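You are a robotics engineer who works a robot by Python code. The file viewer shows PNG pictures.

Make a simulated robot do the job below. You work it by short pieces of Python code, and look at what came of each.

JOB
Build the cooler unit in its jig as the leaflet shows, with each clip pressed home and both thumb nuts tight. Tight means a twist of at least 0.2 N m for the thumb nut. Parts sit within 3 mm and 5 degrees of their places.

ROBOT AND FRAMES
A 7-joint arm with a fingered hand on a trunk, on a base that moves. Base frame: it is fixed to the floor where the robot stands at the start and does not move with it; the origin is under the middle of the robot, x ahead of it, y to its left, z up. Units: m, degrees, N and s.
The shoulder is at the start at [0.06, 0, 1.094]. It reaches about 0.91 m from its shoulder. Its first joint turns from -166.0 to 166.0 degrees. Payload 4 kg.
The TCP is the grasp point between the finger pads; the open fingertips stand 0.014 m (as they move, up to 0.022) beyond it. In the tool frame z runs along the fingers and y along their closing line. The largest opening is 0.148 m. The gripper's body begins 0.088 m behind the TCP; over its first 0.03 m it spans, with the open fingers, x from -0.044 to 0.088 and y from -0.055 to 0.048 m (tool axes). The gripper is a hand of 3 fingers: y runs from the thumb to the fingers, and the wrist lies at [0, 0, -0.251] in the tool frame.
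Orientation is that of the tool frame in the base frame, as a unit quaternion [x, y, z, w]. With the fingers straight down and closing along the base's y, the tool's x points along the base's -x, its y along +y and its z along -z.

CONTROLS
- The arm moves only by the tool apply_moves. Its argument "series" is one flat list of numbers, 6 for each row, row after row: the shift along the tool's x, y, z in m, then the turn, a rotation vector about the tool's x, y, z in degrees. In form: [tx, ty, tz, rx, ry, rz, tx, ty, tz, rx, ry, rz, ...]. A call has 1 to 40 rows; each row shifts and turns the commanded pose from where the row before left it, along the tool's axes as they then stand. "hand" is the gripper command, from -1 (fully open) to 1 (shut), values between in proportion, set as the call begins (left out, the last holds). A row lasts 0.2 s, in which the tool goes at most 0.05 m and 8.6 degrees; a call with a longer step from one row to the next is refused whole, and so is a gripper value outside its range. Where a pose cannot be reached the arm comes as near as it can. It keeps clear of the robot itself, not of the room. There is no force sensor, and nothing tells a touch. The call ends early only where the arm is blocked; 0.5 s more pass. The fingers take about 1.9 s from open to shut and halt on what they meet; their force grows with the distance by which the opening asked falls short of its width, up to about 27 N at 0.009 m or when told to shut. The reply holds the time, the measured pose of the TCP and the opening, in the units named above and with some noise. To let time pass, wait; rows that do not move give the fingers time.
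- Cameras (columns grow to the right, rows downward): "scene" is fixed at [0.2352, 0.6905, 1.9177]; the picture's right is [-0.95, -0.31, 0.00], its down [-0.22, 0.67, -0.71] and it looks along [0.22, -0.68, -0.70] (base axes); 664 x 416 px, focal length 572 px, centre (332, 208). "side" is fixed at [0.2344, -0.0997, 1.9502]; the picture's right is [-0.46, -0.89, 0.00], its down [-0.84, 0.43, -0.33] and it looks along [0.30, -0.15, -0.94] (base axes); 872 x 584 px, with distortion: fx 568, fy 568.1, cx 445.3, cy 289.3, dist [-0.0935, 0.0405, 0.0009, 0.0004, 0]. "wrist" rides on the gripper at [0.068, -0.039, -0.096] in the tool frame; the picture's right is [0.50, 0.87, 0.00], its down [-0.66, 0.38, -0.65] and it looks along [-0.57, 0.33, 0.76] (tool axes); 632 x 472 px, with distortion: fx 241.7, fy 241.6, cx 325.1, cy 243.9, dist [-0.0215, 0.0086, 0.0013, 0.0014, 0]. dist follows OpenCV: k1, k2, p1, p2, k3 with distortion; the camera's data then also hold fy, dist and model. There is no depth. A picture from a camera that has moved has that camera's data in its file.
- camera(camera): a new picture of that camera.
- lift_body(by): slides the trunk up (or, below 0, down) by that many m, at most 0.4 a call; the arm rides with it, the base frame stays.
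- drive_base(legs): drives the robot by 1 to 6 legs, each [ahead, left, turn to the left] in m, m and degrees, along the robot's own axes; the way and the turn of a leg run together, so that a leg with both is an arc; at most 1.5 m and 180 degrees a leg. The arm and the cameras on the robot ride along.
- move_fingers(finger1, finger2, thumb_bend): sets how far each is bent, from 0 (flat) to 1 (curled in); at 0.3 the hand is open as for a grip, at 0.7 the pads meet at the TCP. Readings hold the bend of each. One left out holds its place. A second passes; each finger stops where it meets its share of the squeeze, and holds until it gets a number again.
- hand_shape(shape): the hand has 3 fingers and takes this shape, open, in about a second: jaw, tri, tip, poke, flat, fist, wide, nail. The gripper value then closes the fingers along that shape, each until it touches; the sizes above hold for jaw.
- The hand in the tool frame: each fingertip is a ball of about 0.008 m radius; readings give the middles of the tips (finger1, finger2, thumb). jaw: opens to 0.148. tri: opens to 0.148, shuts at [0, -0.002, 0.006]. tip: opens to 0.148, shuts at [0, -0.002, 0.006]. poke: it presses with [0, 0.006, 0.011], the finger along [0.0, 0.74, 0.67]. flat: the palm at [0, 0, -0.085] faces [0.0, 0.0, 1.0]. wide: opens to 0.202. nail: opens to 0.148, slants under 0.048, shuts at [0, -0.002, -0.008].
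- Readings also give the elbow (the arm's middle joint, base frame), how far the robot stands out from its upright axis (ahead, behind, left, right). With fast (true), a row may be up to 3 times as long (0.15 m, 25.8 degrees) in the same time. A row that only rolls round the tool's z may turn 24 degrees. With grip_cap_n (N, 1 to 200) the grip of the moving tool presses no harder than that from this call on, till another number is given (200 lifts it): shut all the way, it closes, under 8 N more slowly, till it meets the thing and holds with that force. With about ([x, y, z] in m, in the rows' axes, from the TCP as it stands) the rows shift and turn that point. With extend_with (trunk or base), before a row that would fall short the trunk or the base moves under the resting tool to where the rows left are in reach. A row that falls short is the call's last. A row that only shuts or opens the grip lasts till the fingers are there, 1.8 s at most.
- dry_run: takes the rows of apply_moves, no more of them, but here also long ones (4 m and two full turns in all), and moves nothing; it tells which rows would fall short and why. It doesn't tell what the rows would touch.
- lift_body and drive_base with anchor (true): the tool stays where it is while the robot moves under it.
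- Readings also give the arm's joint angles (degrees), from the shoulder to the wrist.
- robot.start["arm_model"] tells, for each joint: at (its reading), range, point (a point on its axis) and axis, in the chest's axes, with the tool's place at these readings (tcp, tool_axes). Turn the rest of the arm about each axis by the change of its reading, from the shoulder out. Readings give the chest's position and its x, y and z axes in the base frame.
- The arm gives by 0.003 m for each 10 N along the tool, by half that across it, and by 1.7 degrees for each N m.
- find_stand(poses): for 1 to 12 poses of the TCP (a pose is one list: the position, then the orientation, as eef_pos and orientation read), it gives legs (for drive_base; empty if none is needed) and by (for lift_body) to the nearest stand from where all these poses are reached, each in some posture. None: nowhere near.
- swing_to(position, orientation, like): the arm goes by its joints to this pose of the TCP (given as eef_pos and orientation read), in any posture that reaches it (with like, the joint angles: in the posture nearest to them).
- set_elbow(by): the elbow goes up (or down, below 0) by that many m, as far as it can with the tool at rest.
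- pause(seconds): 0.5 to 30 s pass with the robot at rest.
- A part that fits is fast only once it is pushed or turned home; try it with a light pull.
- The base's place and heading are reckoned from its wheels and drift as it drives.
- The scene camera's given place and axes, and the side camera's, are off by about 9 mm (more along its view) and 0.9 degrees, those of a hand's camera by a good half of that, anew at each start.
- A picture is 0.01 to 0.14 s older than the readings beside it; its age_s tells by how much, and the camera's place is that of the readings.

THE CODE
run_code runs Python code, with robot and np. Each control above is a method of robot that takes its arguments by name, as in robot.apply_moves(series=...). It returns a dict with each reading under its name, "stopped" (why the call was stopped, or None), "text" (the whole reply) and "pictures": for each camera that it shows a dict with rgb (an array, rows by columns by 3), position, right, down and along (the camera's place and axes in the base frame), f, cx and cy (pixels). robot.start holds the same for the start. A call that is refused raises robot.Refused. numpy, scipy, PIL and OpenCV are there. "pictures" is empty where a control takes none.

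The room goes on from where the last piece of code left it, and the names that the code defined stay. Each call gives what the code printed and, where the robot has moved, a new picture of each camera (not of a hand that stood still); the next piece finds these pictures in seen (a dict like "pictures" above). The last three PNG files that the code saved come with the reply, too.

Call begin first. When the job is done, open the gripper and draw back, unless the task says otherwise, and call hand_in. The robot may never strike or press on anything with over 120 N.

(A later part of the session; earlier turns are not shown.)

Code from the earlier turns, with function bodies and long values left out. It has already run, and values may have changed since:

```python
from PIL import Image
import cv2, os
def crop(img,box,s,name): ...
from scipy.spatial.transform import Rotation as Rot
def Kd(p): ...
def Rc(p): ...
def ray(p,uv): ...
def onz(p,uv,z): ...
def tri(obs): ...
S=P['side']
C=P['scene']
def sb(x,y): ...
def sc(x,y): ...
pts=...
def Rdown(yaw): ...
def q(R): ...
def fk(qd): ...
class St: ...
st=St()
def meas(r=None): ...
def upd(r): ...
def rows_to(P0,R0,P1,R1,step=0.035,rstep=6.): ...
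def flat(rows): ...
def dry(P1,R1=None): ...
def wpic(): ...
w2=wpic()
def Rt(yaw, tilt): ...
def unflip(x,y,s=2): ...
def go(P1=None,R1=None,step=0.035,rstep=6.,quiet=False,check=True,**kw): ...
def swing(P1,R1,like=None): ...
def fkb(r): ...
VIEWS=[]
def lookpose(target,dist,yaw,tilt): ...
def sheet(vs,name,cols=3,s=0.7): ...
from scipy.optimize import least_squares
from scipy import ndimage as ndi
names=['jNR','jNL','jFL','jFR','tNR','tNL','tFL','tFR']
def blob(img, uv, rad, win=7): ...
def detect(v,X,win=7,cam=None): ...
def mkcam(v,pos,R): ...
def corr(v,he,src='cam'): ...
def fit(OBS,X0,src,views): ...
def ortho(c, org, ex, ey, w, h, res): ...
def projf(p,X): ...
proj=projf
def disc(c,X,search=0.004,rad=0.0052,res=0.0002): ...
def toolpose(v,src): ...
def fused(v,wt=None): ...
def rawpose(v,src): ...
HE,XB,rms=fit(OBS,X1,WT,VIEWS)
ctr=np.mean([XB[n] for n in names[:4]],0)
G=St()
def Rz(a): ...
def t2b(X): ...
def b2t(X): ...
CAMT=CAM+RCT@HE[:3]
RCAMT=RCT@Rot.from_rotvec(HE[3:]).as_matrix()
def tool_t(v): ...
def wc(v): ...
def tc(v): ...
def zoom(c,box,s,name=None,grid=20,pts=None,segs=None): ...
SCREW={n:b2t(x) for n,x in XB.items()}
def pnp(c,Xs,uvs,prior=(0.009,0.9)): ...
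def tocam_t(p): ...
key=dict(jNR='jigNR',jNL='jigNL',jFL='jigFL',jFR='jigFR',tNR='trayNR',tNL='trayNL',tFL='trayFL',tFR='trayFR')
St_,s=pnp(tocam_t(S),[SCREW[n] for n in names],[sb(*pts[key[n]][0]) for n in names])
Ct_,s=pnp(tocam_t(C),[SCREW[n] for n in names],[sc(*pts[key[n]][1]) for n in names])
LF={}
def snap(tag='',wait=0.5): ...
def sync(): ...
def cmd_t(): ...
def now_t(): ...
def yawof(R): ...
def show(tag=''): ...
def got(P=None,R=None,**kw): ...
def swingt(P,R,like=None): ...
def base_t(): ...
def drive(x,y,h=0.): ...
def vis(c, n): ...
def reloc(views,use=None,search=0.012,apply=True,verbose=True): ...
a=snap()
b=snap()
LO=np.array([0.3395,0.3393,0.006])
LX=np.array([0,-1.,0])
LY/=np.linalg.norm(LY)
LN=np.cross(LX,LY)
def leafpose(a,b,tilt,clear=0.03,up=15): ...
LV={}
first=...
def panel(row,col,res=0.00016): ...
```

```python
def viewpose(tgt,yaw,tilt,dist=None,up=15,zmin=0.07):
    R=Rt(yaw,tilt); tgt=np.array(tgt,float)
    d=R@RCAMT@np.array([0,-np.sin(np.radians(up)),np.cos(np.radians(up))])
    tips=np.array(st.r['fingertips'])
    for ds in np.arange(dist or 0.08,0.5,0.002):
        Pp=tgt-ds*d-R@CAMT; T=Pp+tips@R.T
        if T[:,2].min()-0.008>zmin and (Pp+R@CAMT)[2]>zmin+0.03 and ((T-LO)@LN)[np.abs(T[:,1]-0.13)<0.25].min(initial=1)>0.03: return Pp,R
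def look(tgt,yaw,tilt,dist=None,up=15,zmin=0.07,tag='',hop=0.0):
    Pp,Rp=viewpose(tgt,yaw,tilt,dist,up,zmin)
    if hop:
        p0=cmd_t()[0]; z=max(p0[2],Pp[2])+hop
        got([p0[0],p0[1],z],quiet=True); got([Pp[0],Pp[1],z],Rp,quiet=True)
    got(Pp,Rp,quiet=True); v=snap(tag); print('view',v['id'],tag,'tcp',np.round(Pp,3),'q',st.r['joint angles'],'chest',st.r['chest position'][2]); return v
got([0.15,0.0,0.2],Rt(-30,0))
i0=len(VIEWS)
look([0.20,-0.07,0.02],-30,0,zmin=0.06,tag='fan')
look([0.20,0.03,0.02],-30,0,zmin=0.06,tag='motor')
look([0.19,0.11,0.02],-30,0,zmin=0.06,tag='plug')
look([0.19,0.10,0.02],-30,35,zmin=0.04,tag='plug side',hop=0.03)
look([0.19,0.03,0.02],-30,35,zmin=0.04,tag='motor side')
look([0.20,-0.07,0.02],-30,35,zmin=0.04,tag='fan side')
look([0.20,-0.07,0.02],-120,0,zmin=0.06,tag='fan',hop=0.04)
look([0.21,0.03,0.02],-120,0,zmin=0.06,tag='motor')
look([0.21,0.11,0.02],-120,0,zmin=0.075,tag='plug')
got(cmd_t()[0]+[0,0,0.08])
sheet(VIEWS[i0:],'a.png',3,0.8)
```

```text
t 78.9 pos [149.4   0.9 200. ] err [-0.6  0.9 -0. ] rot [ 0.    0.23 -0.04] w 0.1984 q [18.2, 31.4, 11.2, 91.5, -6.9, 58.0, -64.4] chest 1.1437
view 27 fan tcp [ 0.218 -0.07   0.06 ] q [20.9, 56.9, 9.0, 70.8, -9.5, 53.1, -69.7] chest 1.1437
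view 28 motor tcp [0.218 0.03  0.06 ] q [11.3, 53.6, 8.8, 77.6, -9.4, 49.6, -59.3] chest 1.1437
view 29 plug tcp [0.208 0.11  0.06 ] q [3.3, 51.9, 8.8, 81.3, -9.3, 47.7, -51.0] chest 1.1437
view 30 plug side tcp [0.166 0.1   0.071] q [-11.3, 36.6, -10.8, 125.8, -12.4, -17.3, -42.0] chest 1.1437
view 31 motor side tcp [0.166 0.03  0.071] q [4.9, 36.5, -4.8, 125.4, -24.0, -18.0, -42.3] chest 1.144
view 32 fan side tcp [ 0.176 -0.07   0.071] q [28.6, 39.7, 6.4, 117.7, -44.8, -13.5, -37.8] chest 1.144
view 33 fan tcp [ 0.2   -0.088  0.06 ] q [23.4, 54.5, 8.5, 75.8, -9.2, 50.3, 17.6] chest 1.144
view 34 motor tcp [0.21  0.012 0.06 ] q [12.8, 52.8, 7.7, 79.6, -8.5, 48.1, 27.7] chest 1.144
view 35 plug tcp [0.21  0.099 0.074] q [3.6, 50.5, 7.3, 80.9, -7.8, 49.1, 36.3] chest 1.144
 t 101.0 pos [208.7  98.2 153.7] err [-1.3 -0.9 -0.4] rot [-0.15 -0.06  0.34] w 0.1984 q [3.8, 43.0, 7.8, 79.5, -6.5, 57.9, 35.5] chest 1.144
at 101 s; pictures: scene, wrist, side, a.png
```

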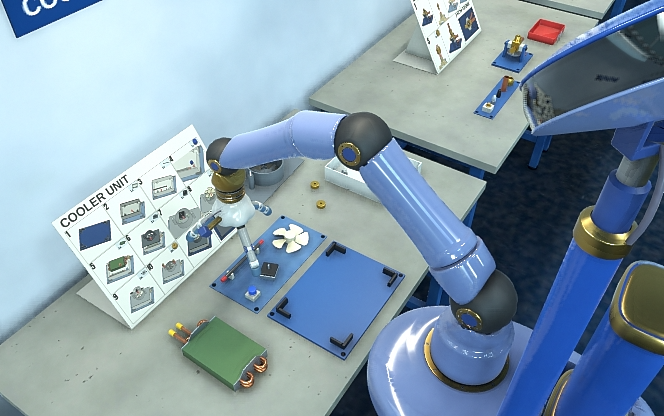

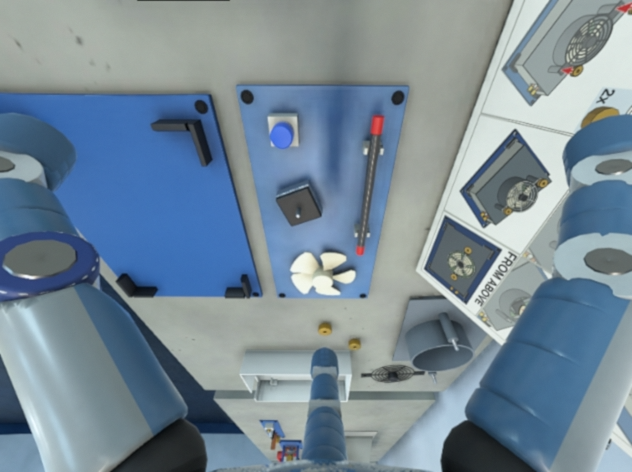

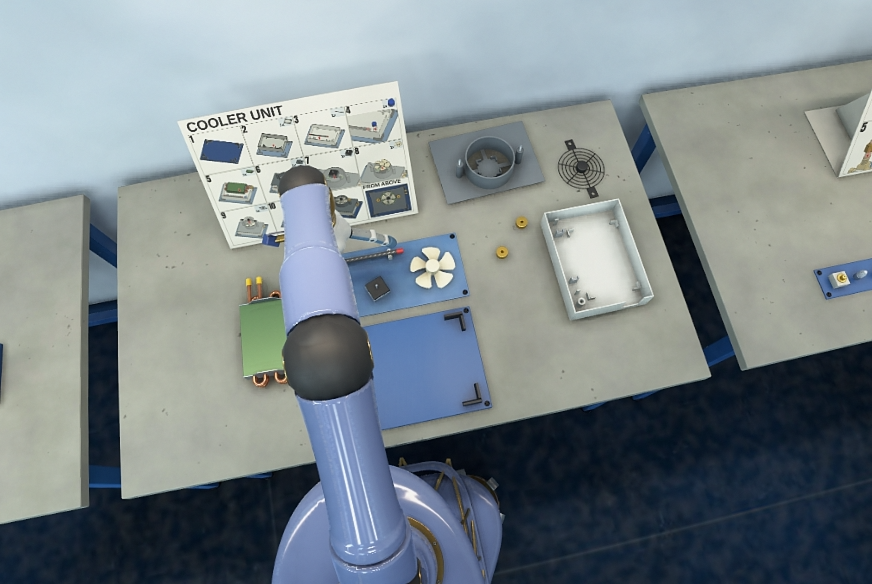

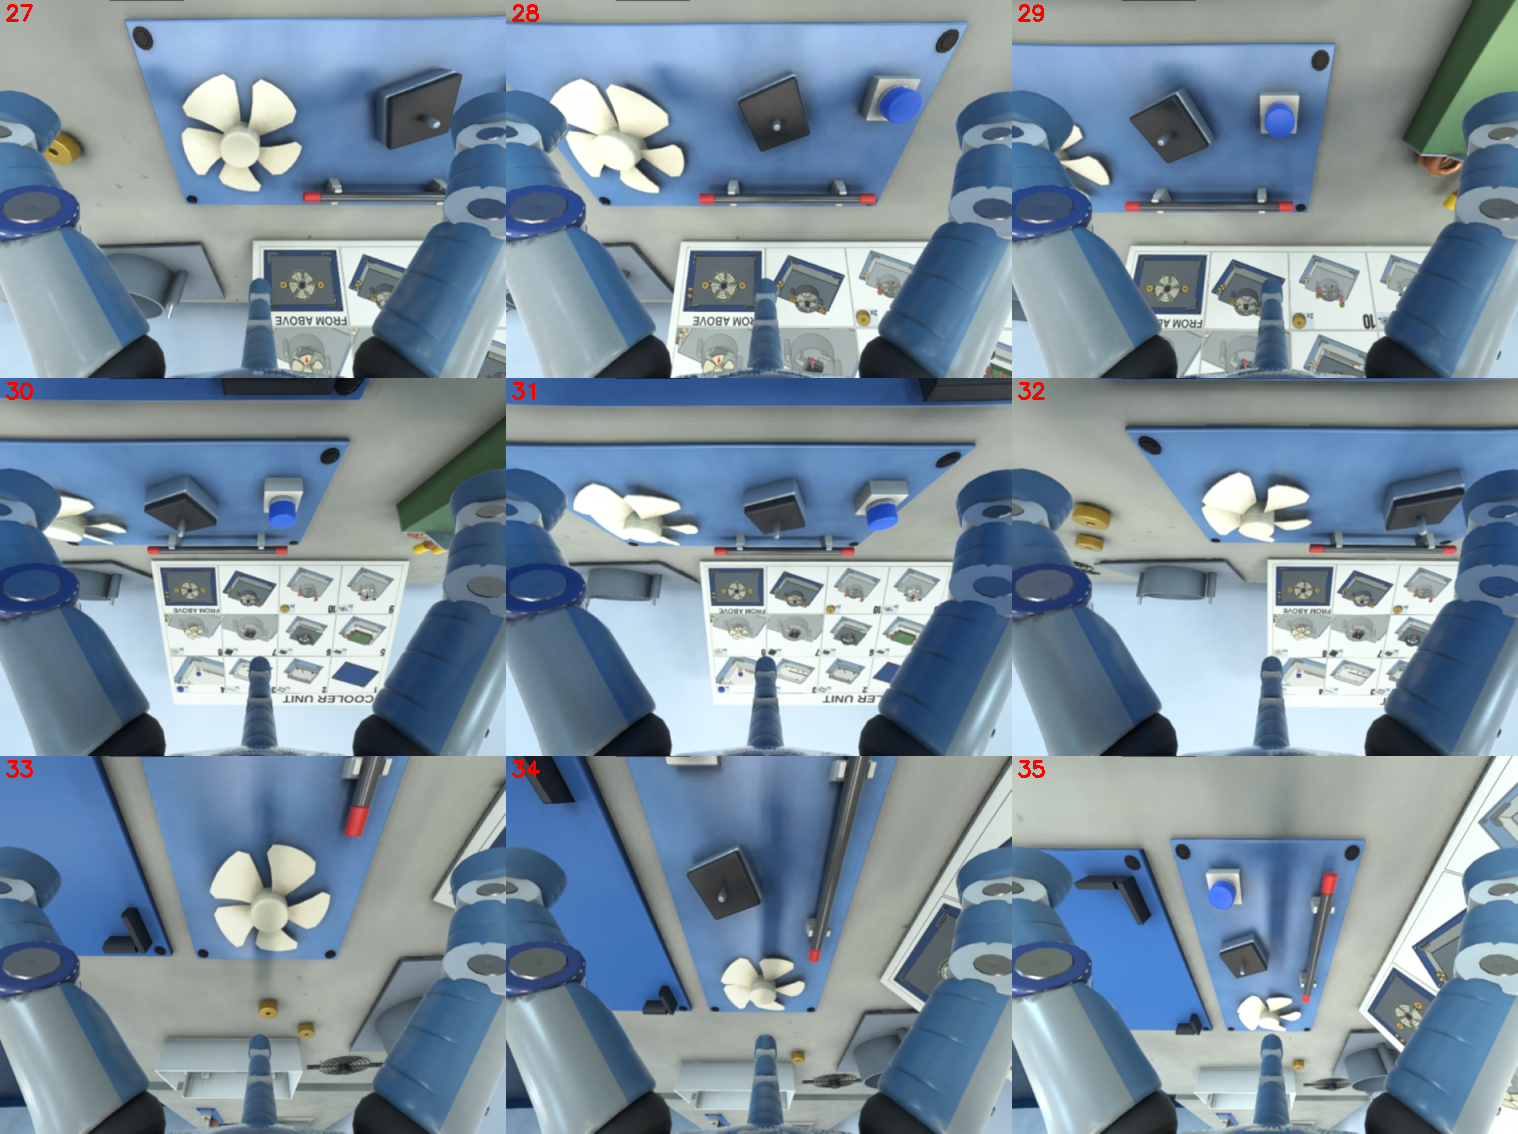

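```python
for uv in [(240,300),(290,296),(298,369),(243,376),(248,279)]: print(onz(St_,uv,0.04))
i0=len(VIEWS)
got([0.15,0.2,0.2],Rt(-30,0))
look([0.13,0.30,0.03],-30,-20,dist=0.22,zmin=0.09,tag='coil top')
look([0.08,0.30,0.02],-30,25,dist=0.17,zmin=0.07,tag='coil near end')
look([0.14,0.28,0.02],30,0,dist=0.2,zmin=0.08,tag='coil right side',hop=0.03)
look([0.14,0.31,0.02],-120,0,dist=0.2,zmin=0.08,tag='coil left side',hop=0.03)
look([0.20,0.31,0.02],-190,-15,dist=0.2,zmin=0.09,tag='coil far end',hop=0.02)
got([0.1,0.2,0.2],Rt(-120,0))
look([0.07,0.10,0.02],-60,-15,dist=0.15,zmin=0.06,tag='bracket FL')
look([0.07,0.10,0.02],15,5,dist=0.15,zmin=0.06,tag='bracket FL')
look([0.07,-0.10,0.02],-75,5,dist=0.15,zmin=0.06,tag='bracket FR',hop=0.03)
look([0.0,0.0,0.02],-30,-35,dist=0.22,up=0,zmin=0.06,tag='jig top',hop=0.03)
sheet(VIEWS[i0:],'a.png',3,0.8)
```

```text
[0.2021 0.318  0.04  ]
[0.1898 0.2151 0.04  ]
[0.0361 0.2168 0.04  ]
[0.0434 0.3257 0.04  ]
[0.2448 0.2977 0.04  ]
 t 104.5 pos [148.2 199.9 200.7] err [-1.8 -0.1  0.7] rot [-0.06  0.2   0.24] w 0.1984 q [9.2, 35.3, 31.6, 90.0, -20.3, 60.7, -32.0] chest 1.1444
view 36 coil top tcp [0.153 0.3   0.133] q [-6.7, 61.3, 30.0, 56.5, -17.4, 85.2, -29.0] chest 1.1444
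view 37 coil near end tcp [0.044 0.3   0.092] q [-49.6, 28.9, -13.7, 128.8, -68.7, 9.5, 45.8] chest 1.1441
view 38 coil right side tcp [0.138 0.276 0.106] q [3.7, 47.5, 37.1, 91.4, -34.1, 53.0, -74.0] chest 1.1441
view 39 coil left side tcp [0.14  0.315 0.106] q [-22.7, 44.4, 3.9, 86.2, -3.6, 49.6, 58.2] chest 1.1447
view 40 coil far end tcp [0.185 0.305 0.116] q [-30.8, 40.3, -11.4, 94.1, 12.5, 31.6, 113.6] chest 1.1434
 t 127.7 pos [ 99.9 198.4 200.8] err [-0.1 -1.6  0.8] rot [-0.13 -0.28  0.08] w 0.1984 q [-11.3, 24.1, 3.9, 102.6, -2.2, 53.1, 46.5] chest 1.1434
view 41 bracket FL tcp [0.088 0.089 0.087] q [17.4, 42.4, 18.6, 99.0, -6.7, 53.8, -26.7] chest 1.1439
view 42 bracket FL tcp [0.079 0.109 0.064] q [24.6, 37.9, 30.6, 118.1, -32.9, 28.4, -75.4] chest 1.1439
view 43 bracket FR tcp [ 0.079 -0.109  0.064] q [29.6, 37.7, 6.5, 110.0, -12.2, 28.2, -28.7] chest 1.1439
view 44 jig top tcp [-0.009 -0.     0.123] q [25.2, 42.0, 19.5, 100.1, -16.7, 76.2, -56.3] chest 1.1442
at 144 s; pictures: scene, wrist, side, a.png
```

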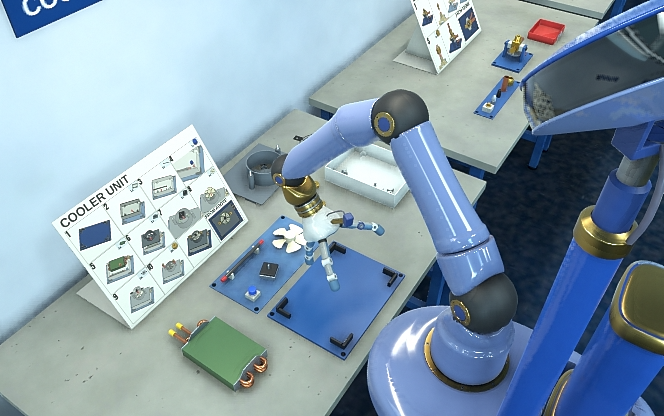

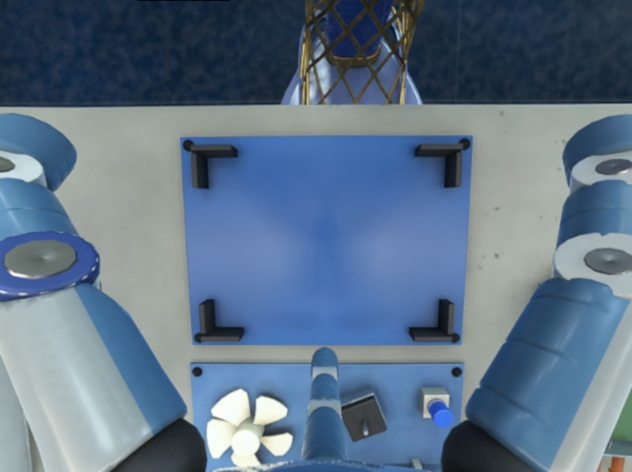

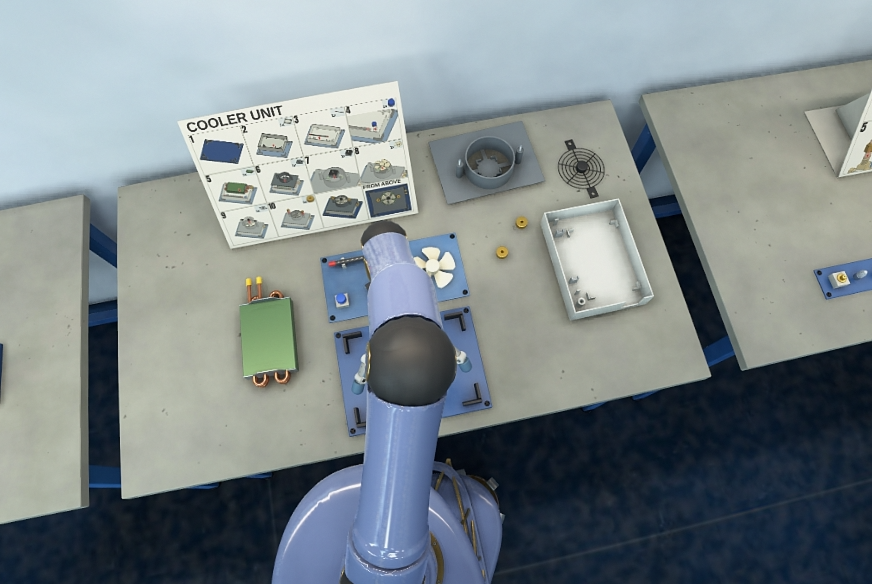

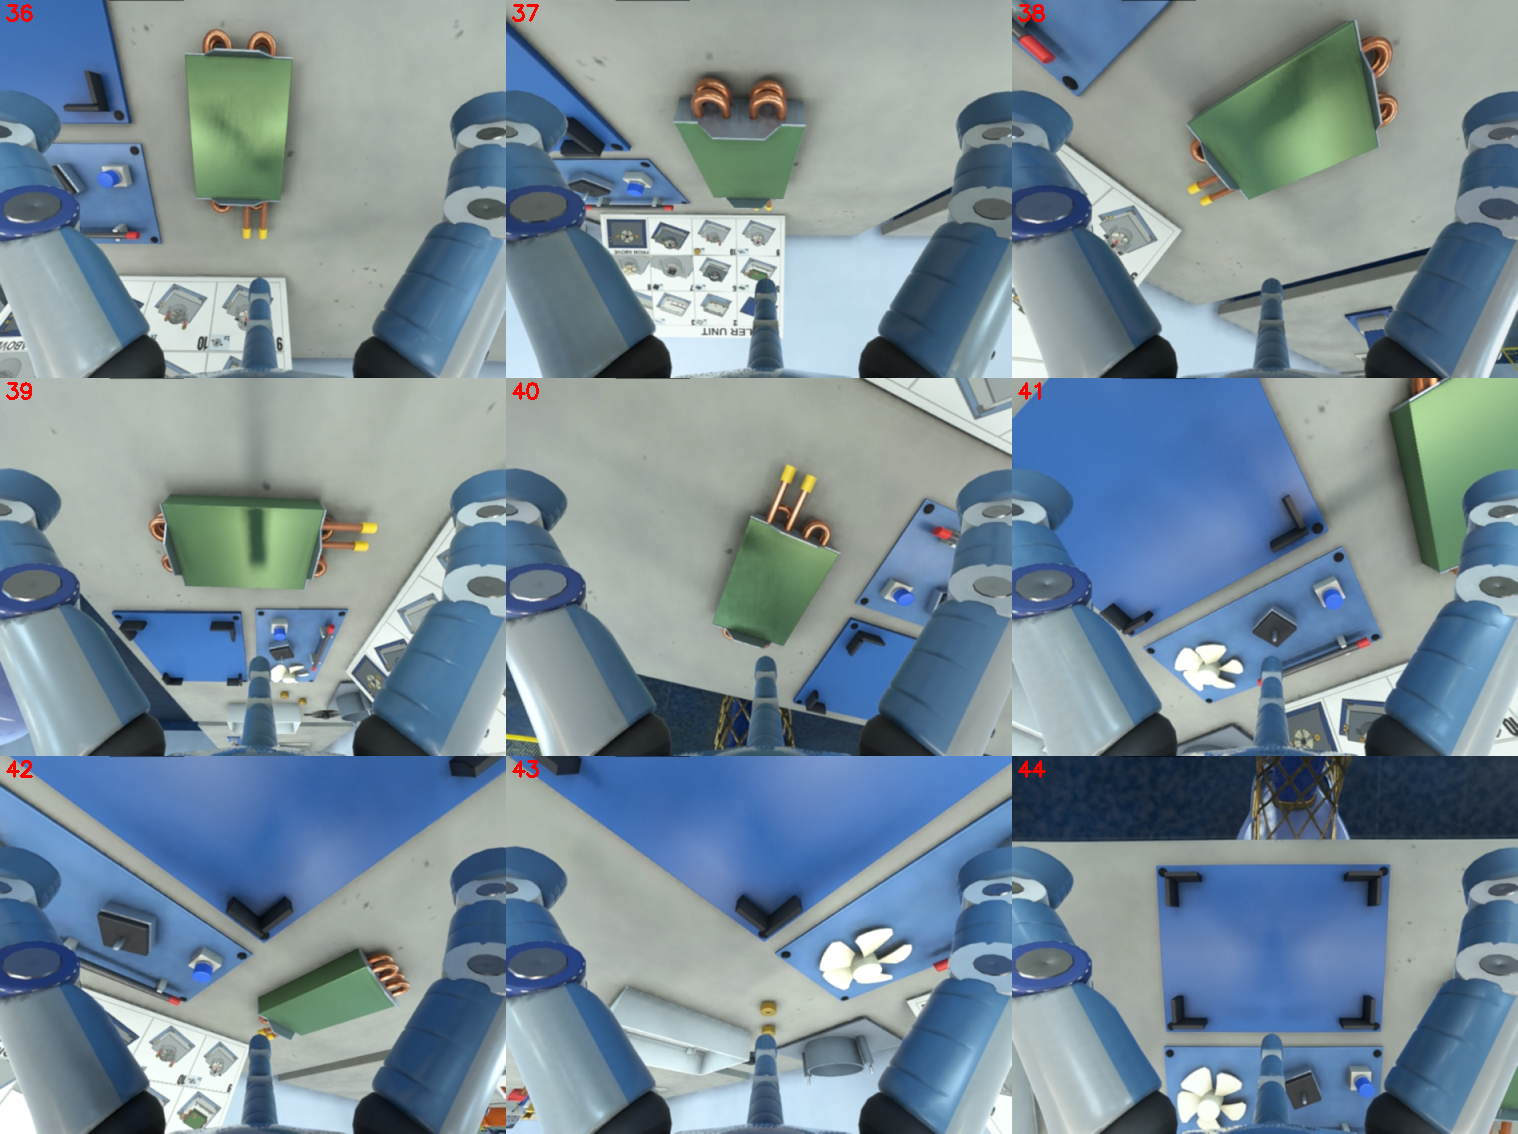

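```python
G0=(-15.56,np.array([ctr[0],ctr[1],0.82]))
def b2t0(X): return (np.array(X,float)-G0[1])@Rz(G0[0])
print('leg foot',b2t0(onz(w2,(227,47),0.)), 'left leg', b2t0(onz(w2,(359,286),0.)))
for uv in [(362,130),(345,150),(380,128),(500,110)]: print('base',onz(w2,uv,0.06))
got([0.0,0.08,0.25],Rt(-30,-10))
drive(-0.40,-0.30,0)
got([0.03,-0.10,0.18],Rt(0,-15)); a=snap()
got([0.08,-0.15,0.16],Rt(30,-10)); b=snap()
reloc([a,b],use=['jNR','jNL','jFL','jFR','tNR','tNL','tFR'])
print(base_t())
i0=len(VIEWS)
got([0.1,-0.35,0.22],Rt(-30,-20))
look([0.15,-0.42,0.03],-30,-25,dist=0.25,up=5,zmin=0.10,tag='case top')
look([0.08,-0.37,0.02],-30,-15,dist=0.15,zmin=0.075,tag='case near left')
look([0.21,-0.37,0.02],-30,-15,dist=0.15,zmin=0.075,tag='case far left')
look([0.21,-0.37,0.02],45,0,dist=0.15,zmin=0.075,tag='clip far from right',hop=0.02)
look([0.08,-0.37,0.02],45,0,dist=0.15,zmin=0.075,tag='clip near from right')
look([0.08,-0.47,0.02],-120,0,dist=0.15,zmin=0.075,tag='near right',hop=0.02)
look([0.21,-0.47,0.02],-120,0,dist=0.15,zmin=0.075,tag='far right')
look([0.07,-0.38,0.02],-200,-10,dist=0.15,zmin=0.075,tag='near from far',hop=0.02)
look([0.15,-0.42,0.02],-200,-20,dist=0.22,zmin=0.075,tag='from far')
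sheet(VIEWS[i0:],'a.png',3,0.8)
```

```text
leg foot [-0.0801 -0.5399 -0.82  ] left leg [-0.074   0.5598 -0.82  ]
base [ 0.0829 -0.2447  0.06  ]
base [ 0.1587 -0.2294  0.06  ]
base [ 0.0381 -0.2148  0.06  ]
base [-0.2542 -0.0363  0.06  ]
 t 145.7 pos [ -0.3  78.9 250.2] err [-0.3 -1.1  0.2] rot [-0.3  -0.23 -0.03] w 0.1984 q [26.0, 11.0, 27.7, 114.4, -5.5, 65.7, -55.1] chest 1.1442
drive [[-0.004356772751960568, -0.38444318456103954, 0.0]] -> [-0.4017 -0.2897 -0.1481] None
 t 148.5 pos [  -4.2 -300.4  250.4] err [0. 0. 0.] rot [0. 0. 0.] w 0.1984 q [26.0, 11.1, 27.7, 114.3, -5.4, 65.8, -55.2] chest 1.1442
 t 150.3 pos [  28.3 -100.1  178.6] err [-1.7 -0.1 -1.4] rot [-0.13  0.13 -0.34] w 0.1984 q [-2.8, 35.9, 34.5, 96.7, -19.5, 69.6, -45.8] chest 1.1443
 t 153.0 pos [  78.1 -151.2  160.8] err [-1.9 -1.2  0.8] rot [-0.14  0.1  -0.09] w 0.1984 q [5.1, 37.4, 37.4, 98.6, -30.6, 63.2, -75.2] chest 1.1442
reloc [1.25 2.04 0.03] -0.199 [(45, 'jNR', 81, [0.1, 0.0]), (45, 'jFR', 73, [-0.0, 0.1]), (45, 'tNR', 92, [-0.0, 0.2]), (45, 'tNL', 71, [-0.0, 0.1]), (45, 'tFR', 83, [0.1, 0.3]), (46, 'jNR', 70, [-0.0, 0.0]), (46, 'jFR', 61, [0.1, -0.2]), (46, 'tNR', 91, [0.1, -0.2]), (46, 'tNL', 64, [-0.0, -0.2]), (46, 'tFR', 81, [0.0, 0.0])]
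(np.float64(-0.4013027783540583), np.float64(-0.2930553301354442), np.float64(0.05080121090811751))
 t 156.2 pos [  98.7 -351.8  220.2] err [-1.3 -1.8  0.2] rot [ 0.04 -0.07 -0.08] w 0.1984 q [22.2, 38.0, 24.6, 82.1, -14.8, 83.3, -55.3] chest 1.1445
view 47 case top tcp [ 0.138 -0.42   0.156] q [22.5, 55.2, 20.3, 62.8, -19.3, 89.9, -62.3] chest 1.1445
view 48 case near left tcp [ 0.098 -0.37   0.103] q [23.8, 44.6, 21.8, 92.5, -19.0, 61.8, -54.4] chest 1.1445
view 49 case far left tcp [ 0.228 -0.37   0.103] q [14.2, 67.3, 20.1, 44.9, -19.6, 85.1, -59.2] chest 1.1445
view 50 clip far from right tcp [ 0.213 -0.359  0.074] q [27.7, 57.3, 35.2, 78.3, -36.0, 55.5, -119.5] chest 1.1457
view 51 clip near from right tcp [ 0.083 -0.359  0.074] q [36.7, 41.0, 34.9, 112.3, -37.2, 38.3, -113.2] chest 1.1457
view 52 near right tcp [ 0.08  -0.481  0.074] q [20.9, 39.2, -3.7, 104.6, 4.0, 36.6, 2.9] chest 1.1457
view 53 far right tcp [ 0.21  -0.481  0.074] q [16.6, 55.5, -4.0, 70.3, 4.1, 54.2, 8.7] chest 1.1457
view 54 near from far tcp [ 0.056 -0.382  0.092] q [2.9, 27.7, -14.3, 125.5, 31.8, 21.3, 65.8] chest 1.1457
view 55 from far tcp [ 0.127 -0.424  0.123] q [14.8, 29.3, -7.0, 116.1, 38.4, 21.7, 55.2] chest 1.1457
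at 184 s; pictures: scene, wrist, side, a.png
```

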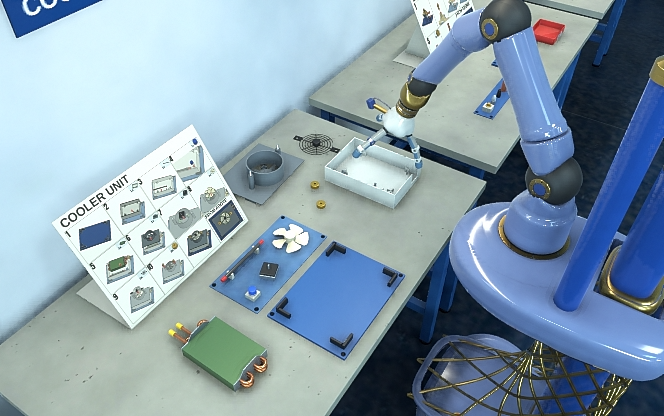

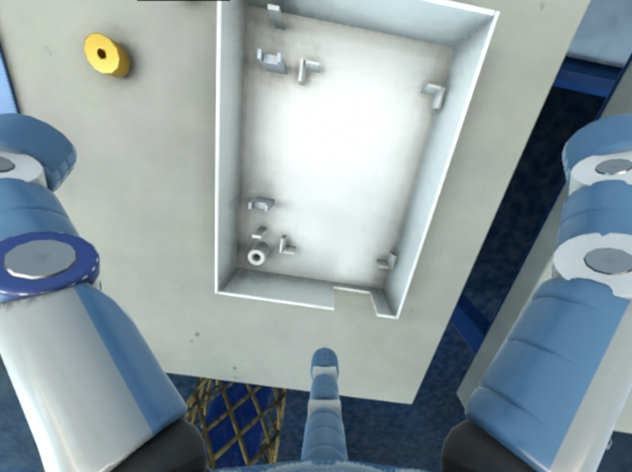

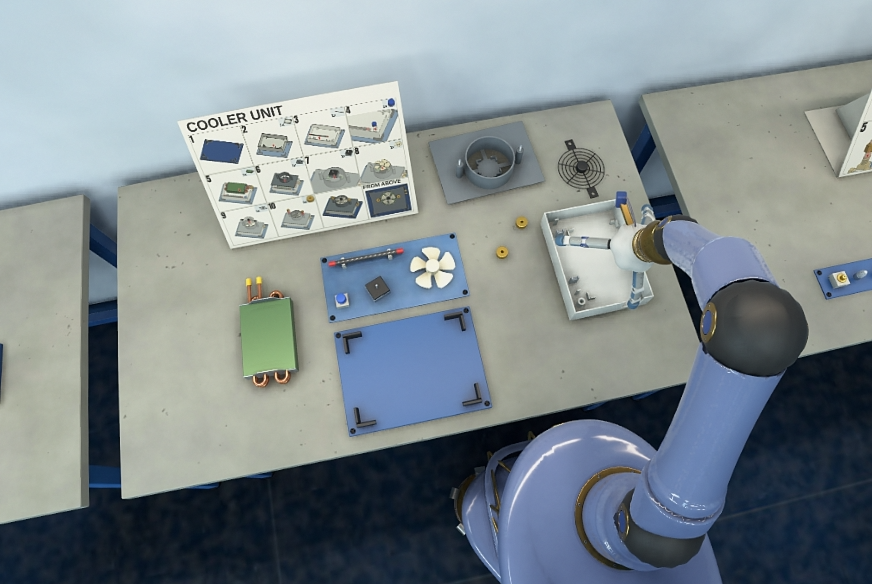

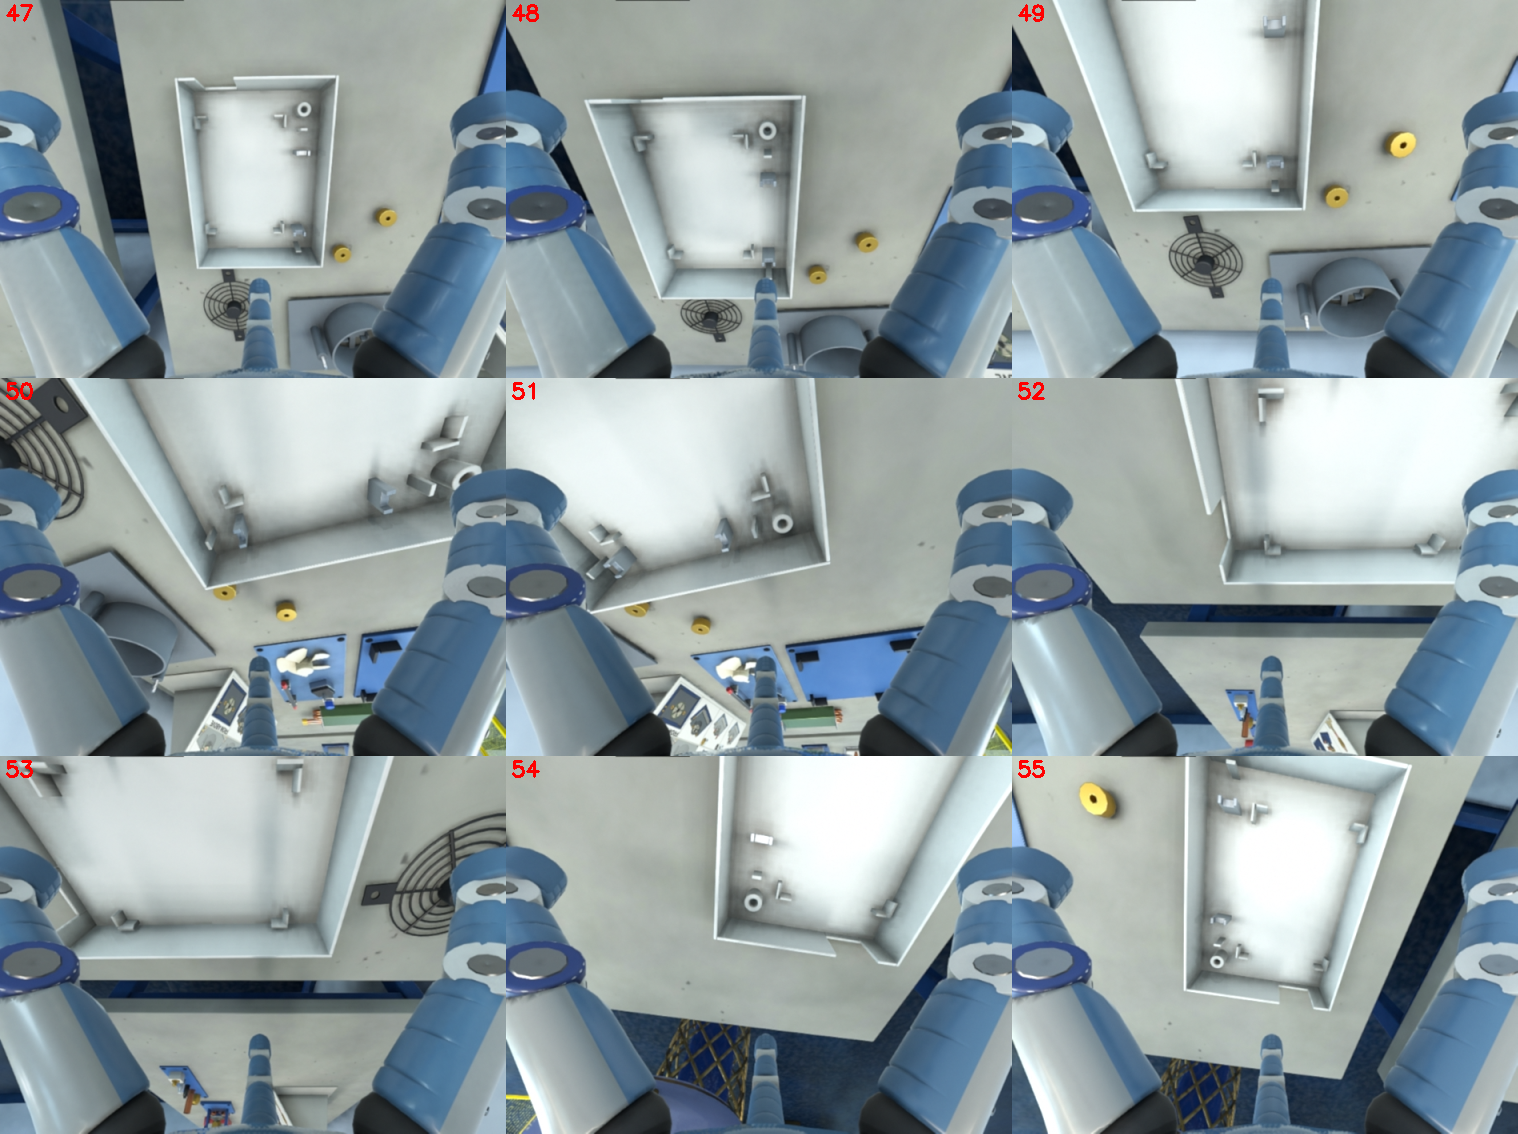

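```python
def cam_of(v):
    if isinstance(v,(int,np.integer)): return wc(int(v))
    return v
def oimg(v,cx,cy,z,w,h,res,ang=0.,grid=10,marks=None,gain=None,label=True,segs=None):
    # mm units. picture: up = +x, left = +y (frame turned by ang about (cx,cy) keeps its own coordinates)
    c=cam_of(v); R=Rz(ang)
    im=ortho(c,np.array([cx,cy,z])/1e3,-R[:,1],-R[:,0],w/1e3,h/1e3,res/1e3)
    if gain is not None:
        lo,hi=gain; im=(np.clip((im.astype(float)-lo)/(hi-lo),0,1)*255).astype(np.uint8)
    im=np.ascontiguousarray(im); H,Wd=im.shape[:2]
    ox,oy=(cx,cy) if ang==0 else (0,0)
    col=lambda y:(oy-y+w/2)/res-.5; row=lambda x:(ox-x+h/2)/res-.5
    if grid:
        xs=np.arange(np.ceil((ox-h/2)/grid),np.floor((ox+h/2)/grid)+1)*grid; ys=np.arange(np.ceil((oy-w/2)/grid),np.floor((oy+w/2)/grid)+1)*grid
        for x in xs:
            for y in ys:
                a,b=int(round(col(y))),int(round(row(x))); cv2.line(im,(a-2,b),(a+2,b),(255,0,0),1);cv2.line(im,(a,b-2),(a,b+2),(255,0,0),1)
        for x in xs: cv2.putText(im,'%g'%x,(1,int(row(x))+4),0,0.38,(255,0,0),1)
        for y in ys: cv2.putText(im,'%g'%y,(int(col(y))-14,H-3),0,0.38,(255,0,0),1)
    if segs is not None:
        o=np.array(c['position'])*1e3
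        for a,b in segs:
            pp=[]
            for p in (np.array(a,float),np.array(b,float)):
                p=o+(p-o)*(z-o[2])/(p[2]-o[2]); p=R.T@(p-[cx,cy,0])+[ox,oy,0]
                pp.append((int(round(col(p[1])*16)),int(round(row(p[0])*16))))
            cv2.line(im,pp[0],pp[1],(255,0,255),1,cv2.LINE_AA,4)
    if label: cv2.putText(im,str(c.get('id','')),(Wd-45,20),0,0.65,(255,255,0),2)
    return im
def tile(ims,name,cols=None):
    cols=cols or len(ims); ims=list(ims)
    H=max(i.shape[0] for i in ims);Wd=max(i.shape[1] for i in ims)
    ims=[np.pad(i,((0,H-i.shape[0]+2),(0,Wd-i.shape[1]+2),(0,0))) for i in ims]
    while len(ims)%cols: ims.append(np.zeros_like(ims[0]))
    Image.fromarray(np.vstack([np.hstack(ims[i:i+cols]) for i in range(0,len(ims),cols)])).save(name)
def trio(obs):
    # obs: (view, x, y, z) in mm as read from rectified pictures
    X,e=tri([(cam_of(v),proj(cam_of(v),np.array([x,y,z])/1e3)[0]) for v,x,y,z in obs]); return np.round(X*1e3,1),e
tile([oimg(v,150,-422,55,210,270,0.45,grid=20) for v in (47,48,55)],'a.png')
```

```text
at 184 s; pictures: a.png
```

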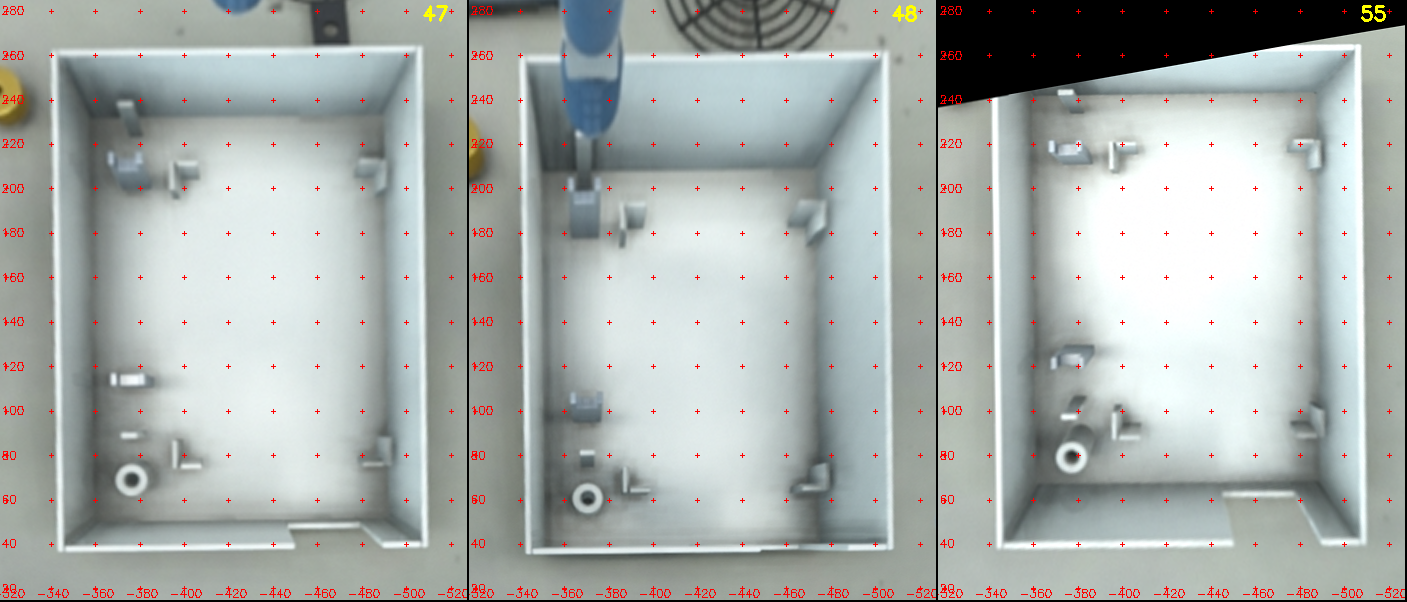

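```python
def seg(a,b,n=12,pol=0,side=None,t0=0.06,t1=0.94):
    # samples on a segment (mm). pol=+1: brighter toward 'side' (3D direction); 0: any colour edge
    a=np.array(a,float);b=np.array(b,float);t=np.linspace(t0,t1,n)[:,None]
    d=(b-a)/np.linalg.norm(b-a); s=np.zeros(3) if side is None else np.array(side,float)
    return np.c_[a+t*(b-a),np.tile(d,(n,1)),np.tile(s,(n,1)),np.full(n,pol)]
def circ(c,r,n=24,pol=0,a0=0,a1=360):
    # pol=+1: brighter inside
    a=np.radians(np.linspace(a0,a1,n,endpoint=(a1-a0<360))); e=np.c_[np.cos(a),np.sin(a),0*a]
    return np.c_[np.array(c,float)+r*e,np.c_[-np.sin(a),np.cos(a),0*a],-e,np.full(n,pol)]
def xf(E,R,t):
    E=E.copy();E[:,:3]=E[:,:3]@R.T+t;E[:,3:6]=E[:,3:6]@R.T;E[:,6:9]=E[:,6:9]@R.T;return E
def findedges(c,E,search,thr=6,chan=None,mask=None):
    p=proj(c,E[:,:3]/1e3); t=proj(c,(E[:,:3]+0.2*E[:,3:6])/1e3)-p; t/=np.linalg.norm(t,axis=1)[:,None]+1e-12
    n=np.c_[-t[:,1],t[:,0]]; sd=proj(c,(E[:,:3]+0.2*E[:,6:9])/1e3)-p
    n*=np.where((n*sd).sum(1)<0,-1,1)[:,None]
    H,Wd=c['rgb'].shape[:2]
    ok=(p[:,0]>3)&(p[:,0]<Wd-4)&(p[:,1]>4)&(p[:,1]<H-4)&((E[:,:3]/1e3-c['position'])@c['along']>0.02)
    if mask is not None:
        pi=np.clip(np.round(p).astype(int),0,[Wd-1,H-1]); ok&=~mask[pi[:,1],pi[:,0]]
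    s=np.arange(-search-1.5,search+1.51,0.25)
    img=c['rgb'].astype(np.float32)
    if chan is not None: img=np.repeat((img@np.array(chan,np.float32))[...,None],3,2)
    pr=0
    for k in (-1,0,1):
        xy=(p[:,None]+s[None,:,None]*n[:,None]+k*t[:,None]).astype(np.float32)
        pr=pr+cv2.remap(img,np.clip(xy[...,0],-5,2000),np.clip(xy[...,1],-5,2000),cv2.INTER_CUBIC,borderMode=cv2.BORDER_REPLICATE)/3
    g=ndi.gaussian_filter1d(pr,2.0,axis=1,order=1)*4
    sc=np.where(E[:,9:10]==0,np.sqrt((g**2).mean(2)),g.mean(2)*E[:,9:10])
    pk=(sc>=np.roll(sc,1,1))&(sc>=np.roll(sc,-1,1))&(np.abs(s)<=search)[None]
    j=np.where(pk,sc*np.exp(-0.5*(s/(search*0.9))**2)[None],-1e9).argmax(1); i=np.arange(len(E)); ok&=pk[i,j]&(sc[i,j]>thr); j=np.clip(j,1,len(s)-2)
    a,b,d=sc[i,j-1],sc[i,j],sc[i,j+1]; off=s[j]+0.25*np.clip(0.5*(a-d)/(a-2*b+d-1e-9),-1,1)
    return p+off[:,None]*n,n,ok
def pertcam(c,d):
    return mkcam(c,c['position']+d[:3]/1e3,Rot.from_rotvec(d[3:],degrees=True).as_matrix()@Rc(c))
def efit(views,model,x0,searches=(5,3,2,1.5),free=None,prior=None,camfree=True,thr=6,chan=None,masks=None,verbose=True,fs=0.4):
    cams=[cam_of(v) for v in views]; x0=dict(x0); ks=list(free or x0); nk=len(ks); prior=prior or {}
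    camfree=camfree and len(cams)>1
    z=np.r_[[x0[k] for k in ks],np.zeros(6*len(cams) if camfree else 0)]
    sg=np.array([.5,.5,.5,.07,.07,.07])
    def par(z): d=dict(x0); d.update(zip(ks,z[:nk])); return d
    def cs(z): return [pertcam(c,z[nk+6*i:nk+6*i+6]) for i,c in enumerate(cams)] if camfree else cams
    for sr in searches:
        d=par(z); ob=[findedges(c,model(d,c0),sr,thr,chan,None if masks is None else masks[i]) for i,(c,c0) in enumerate(zip(cs(z),cams))]
        def f(z,only=False):
            d=par(z); r=[((proj(c,model(d,c0)[ok,:3]/1e3)-e[ok])*n[ok]).sum(1) for c,c0,(e,n,ok) in zip(cs(z),cams,ob)]
            if only: return r
            r=np.concatenate(r); s_=max(fs,sr/4); r=np.sign(r)*np.sqrt(np.log1p((r/s_)**2))*0.7
            return np.r_[r,[(d[k]-x0[k])/prior.get(k,30) for k in ks],(z[nk:].reshape(-1,6)/sg).ravel()]
        s=least_squares(f,z,diff_step=None,max_nfev=25); z=s.x
    d=par(z); r=f(z,True)
    try: sd=np.sqrt(np.diag(np.linalg.inv(s.jac.T@s.jac)))[:nk]
    except Exception: sd=np.zeros(nk)
    if verbose: print({k:(round(float(d[k]),2),round(float(e),2)) for k,e in zip(ks,sd)},[(c.get('id'),len(x),round(float(np.median(np.abs(x))),2) if len(x) else None) for c,x in zip(cams,r)])
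    efit.cams=cs(z); return d
def fmask(v):
    return None
def case_rim(d,c=None):
    # case frame: a = long axis (notch end at -a), b = short axis (heater side at +b)
    L,Wd,h,t=d['L']/2,d['W']/2,d['h'],d['t']; E=[]
    for off,pol in((0,1),(t,-1)):
        l,w=L-off,Wd-off
        E+=[seg((-l,w,h),(l,w,h),20,pol,(0,-1,0)),seg((-l,-w,h),(l,-w,h),20,pol,(0,1,0)),seg((l,-w,h),(l,w,h),16,pol,(-1,0,0)),seg((-l,-20,h),(-l,w,h),12,pol,(1,0,0))]
    return xf(np.vstack(E),Rot.from_euler('xyz',[d.get('rx',0),d.get('ry',0),d['yaw']],degrees=True).as_matrix(),np.array([d['x'],d['y'],d.get('z',0)]))
CV=[47,48,49,50,51,52,53,54,55]
CASE=efit(CV,case_rim,dict(x=150.5,y=-425,yaw=-0.5,L=229,W=169,h=52,t=2.5),searches=(5,3,2))
CC={c['id']:c for c in efit.cams}
```

```text
{'x': (151.37, 0.21), 'y': (-425.45, 0.22), 'yaw': (0.64, 0.04), 'L': (228.93, 0.61), 'W': (169.15, 0.48), 'h': (52.22, 0.49), 't': (2.73, 0.04)} [(47, 136, 0.08), (48, 133, 0.14), (49, 88, 0.13), (50, 60, 0.07), (51, 66, 0.13), (52, 47, 0.18), (53, 58, 0.07), (54, 66, 0.17), (55, 102, 0.12)]
at 184 s; pictures: none, as the robot has not moved
```

```python
def incam(c,x,y,yaw,z=0.):
    c=cam_of(c); R=Rz(yaw); return mkcam(c,R.T@(c['position']-np.array([x,y,z])/1e3),R.T@Rc(c))
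KC={i:incam(c,CASE['x'],CASE['y'],CASE['yaw']) for i,c in CC.items()}
for i,c in KC.items(): print(i,np.round(c['position']*1e3))
tile([oimg(KC[i],-72,55,20,64,84,0.18,grid=10) for i in (47,48,49,54,55,50,51,52)],'a.png',4)
tile([oimg(KC[i],85,55,20,64,64,0.18,grid=10) for i in (47,48,49,55,50,51,53)],'b.png',4)
```

```text
47 [-50.   3. 275.]
48 [-110.   55.  214.]
49 [ 19.  54. 215.]
50 [ 38. -16. 166.]
51 [-93. -15. 166.]
52 [-72.  26. 167.]
53 [ 57.  23. 169.]
54 [-33.  52. 198.]
55 [ 18.   6. 237.]
at 184 s; pictures: a.png, b.png
```

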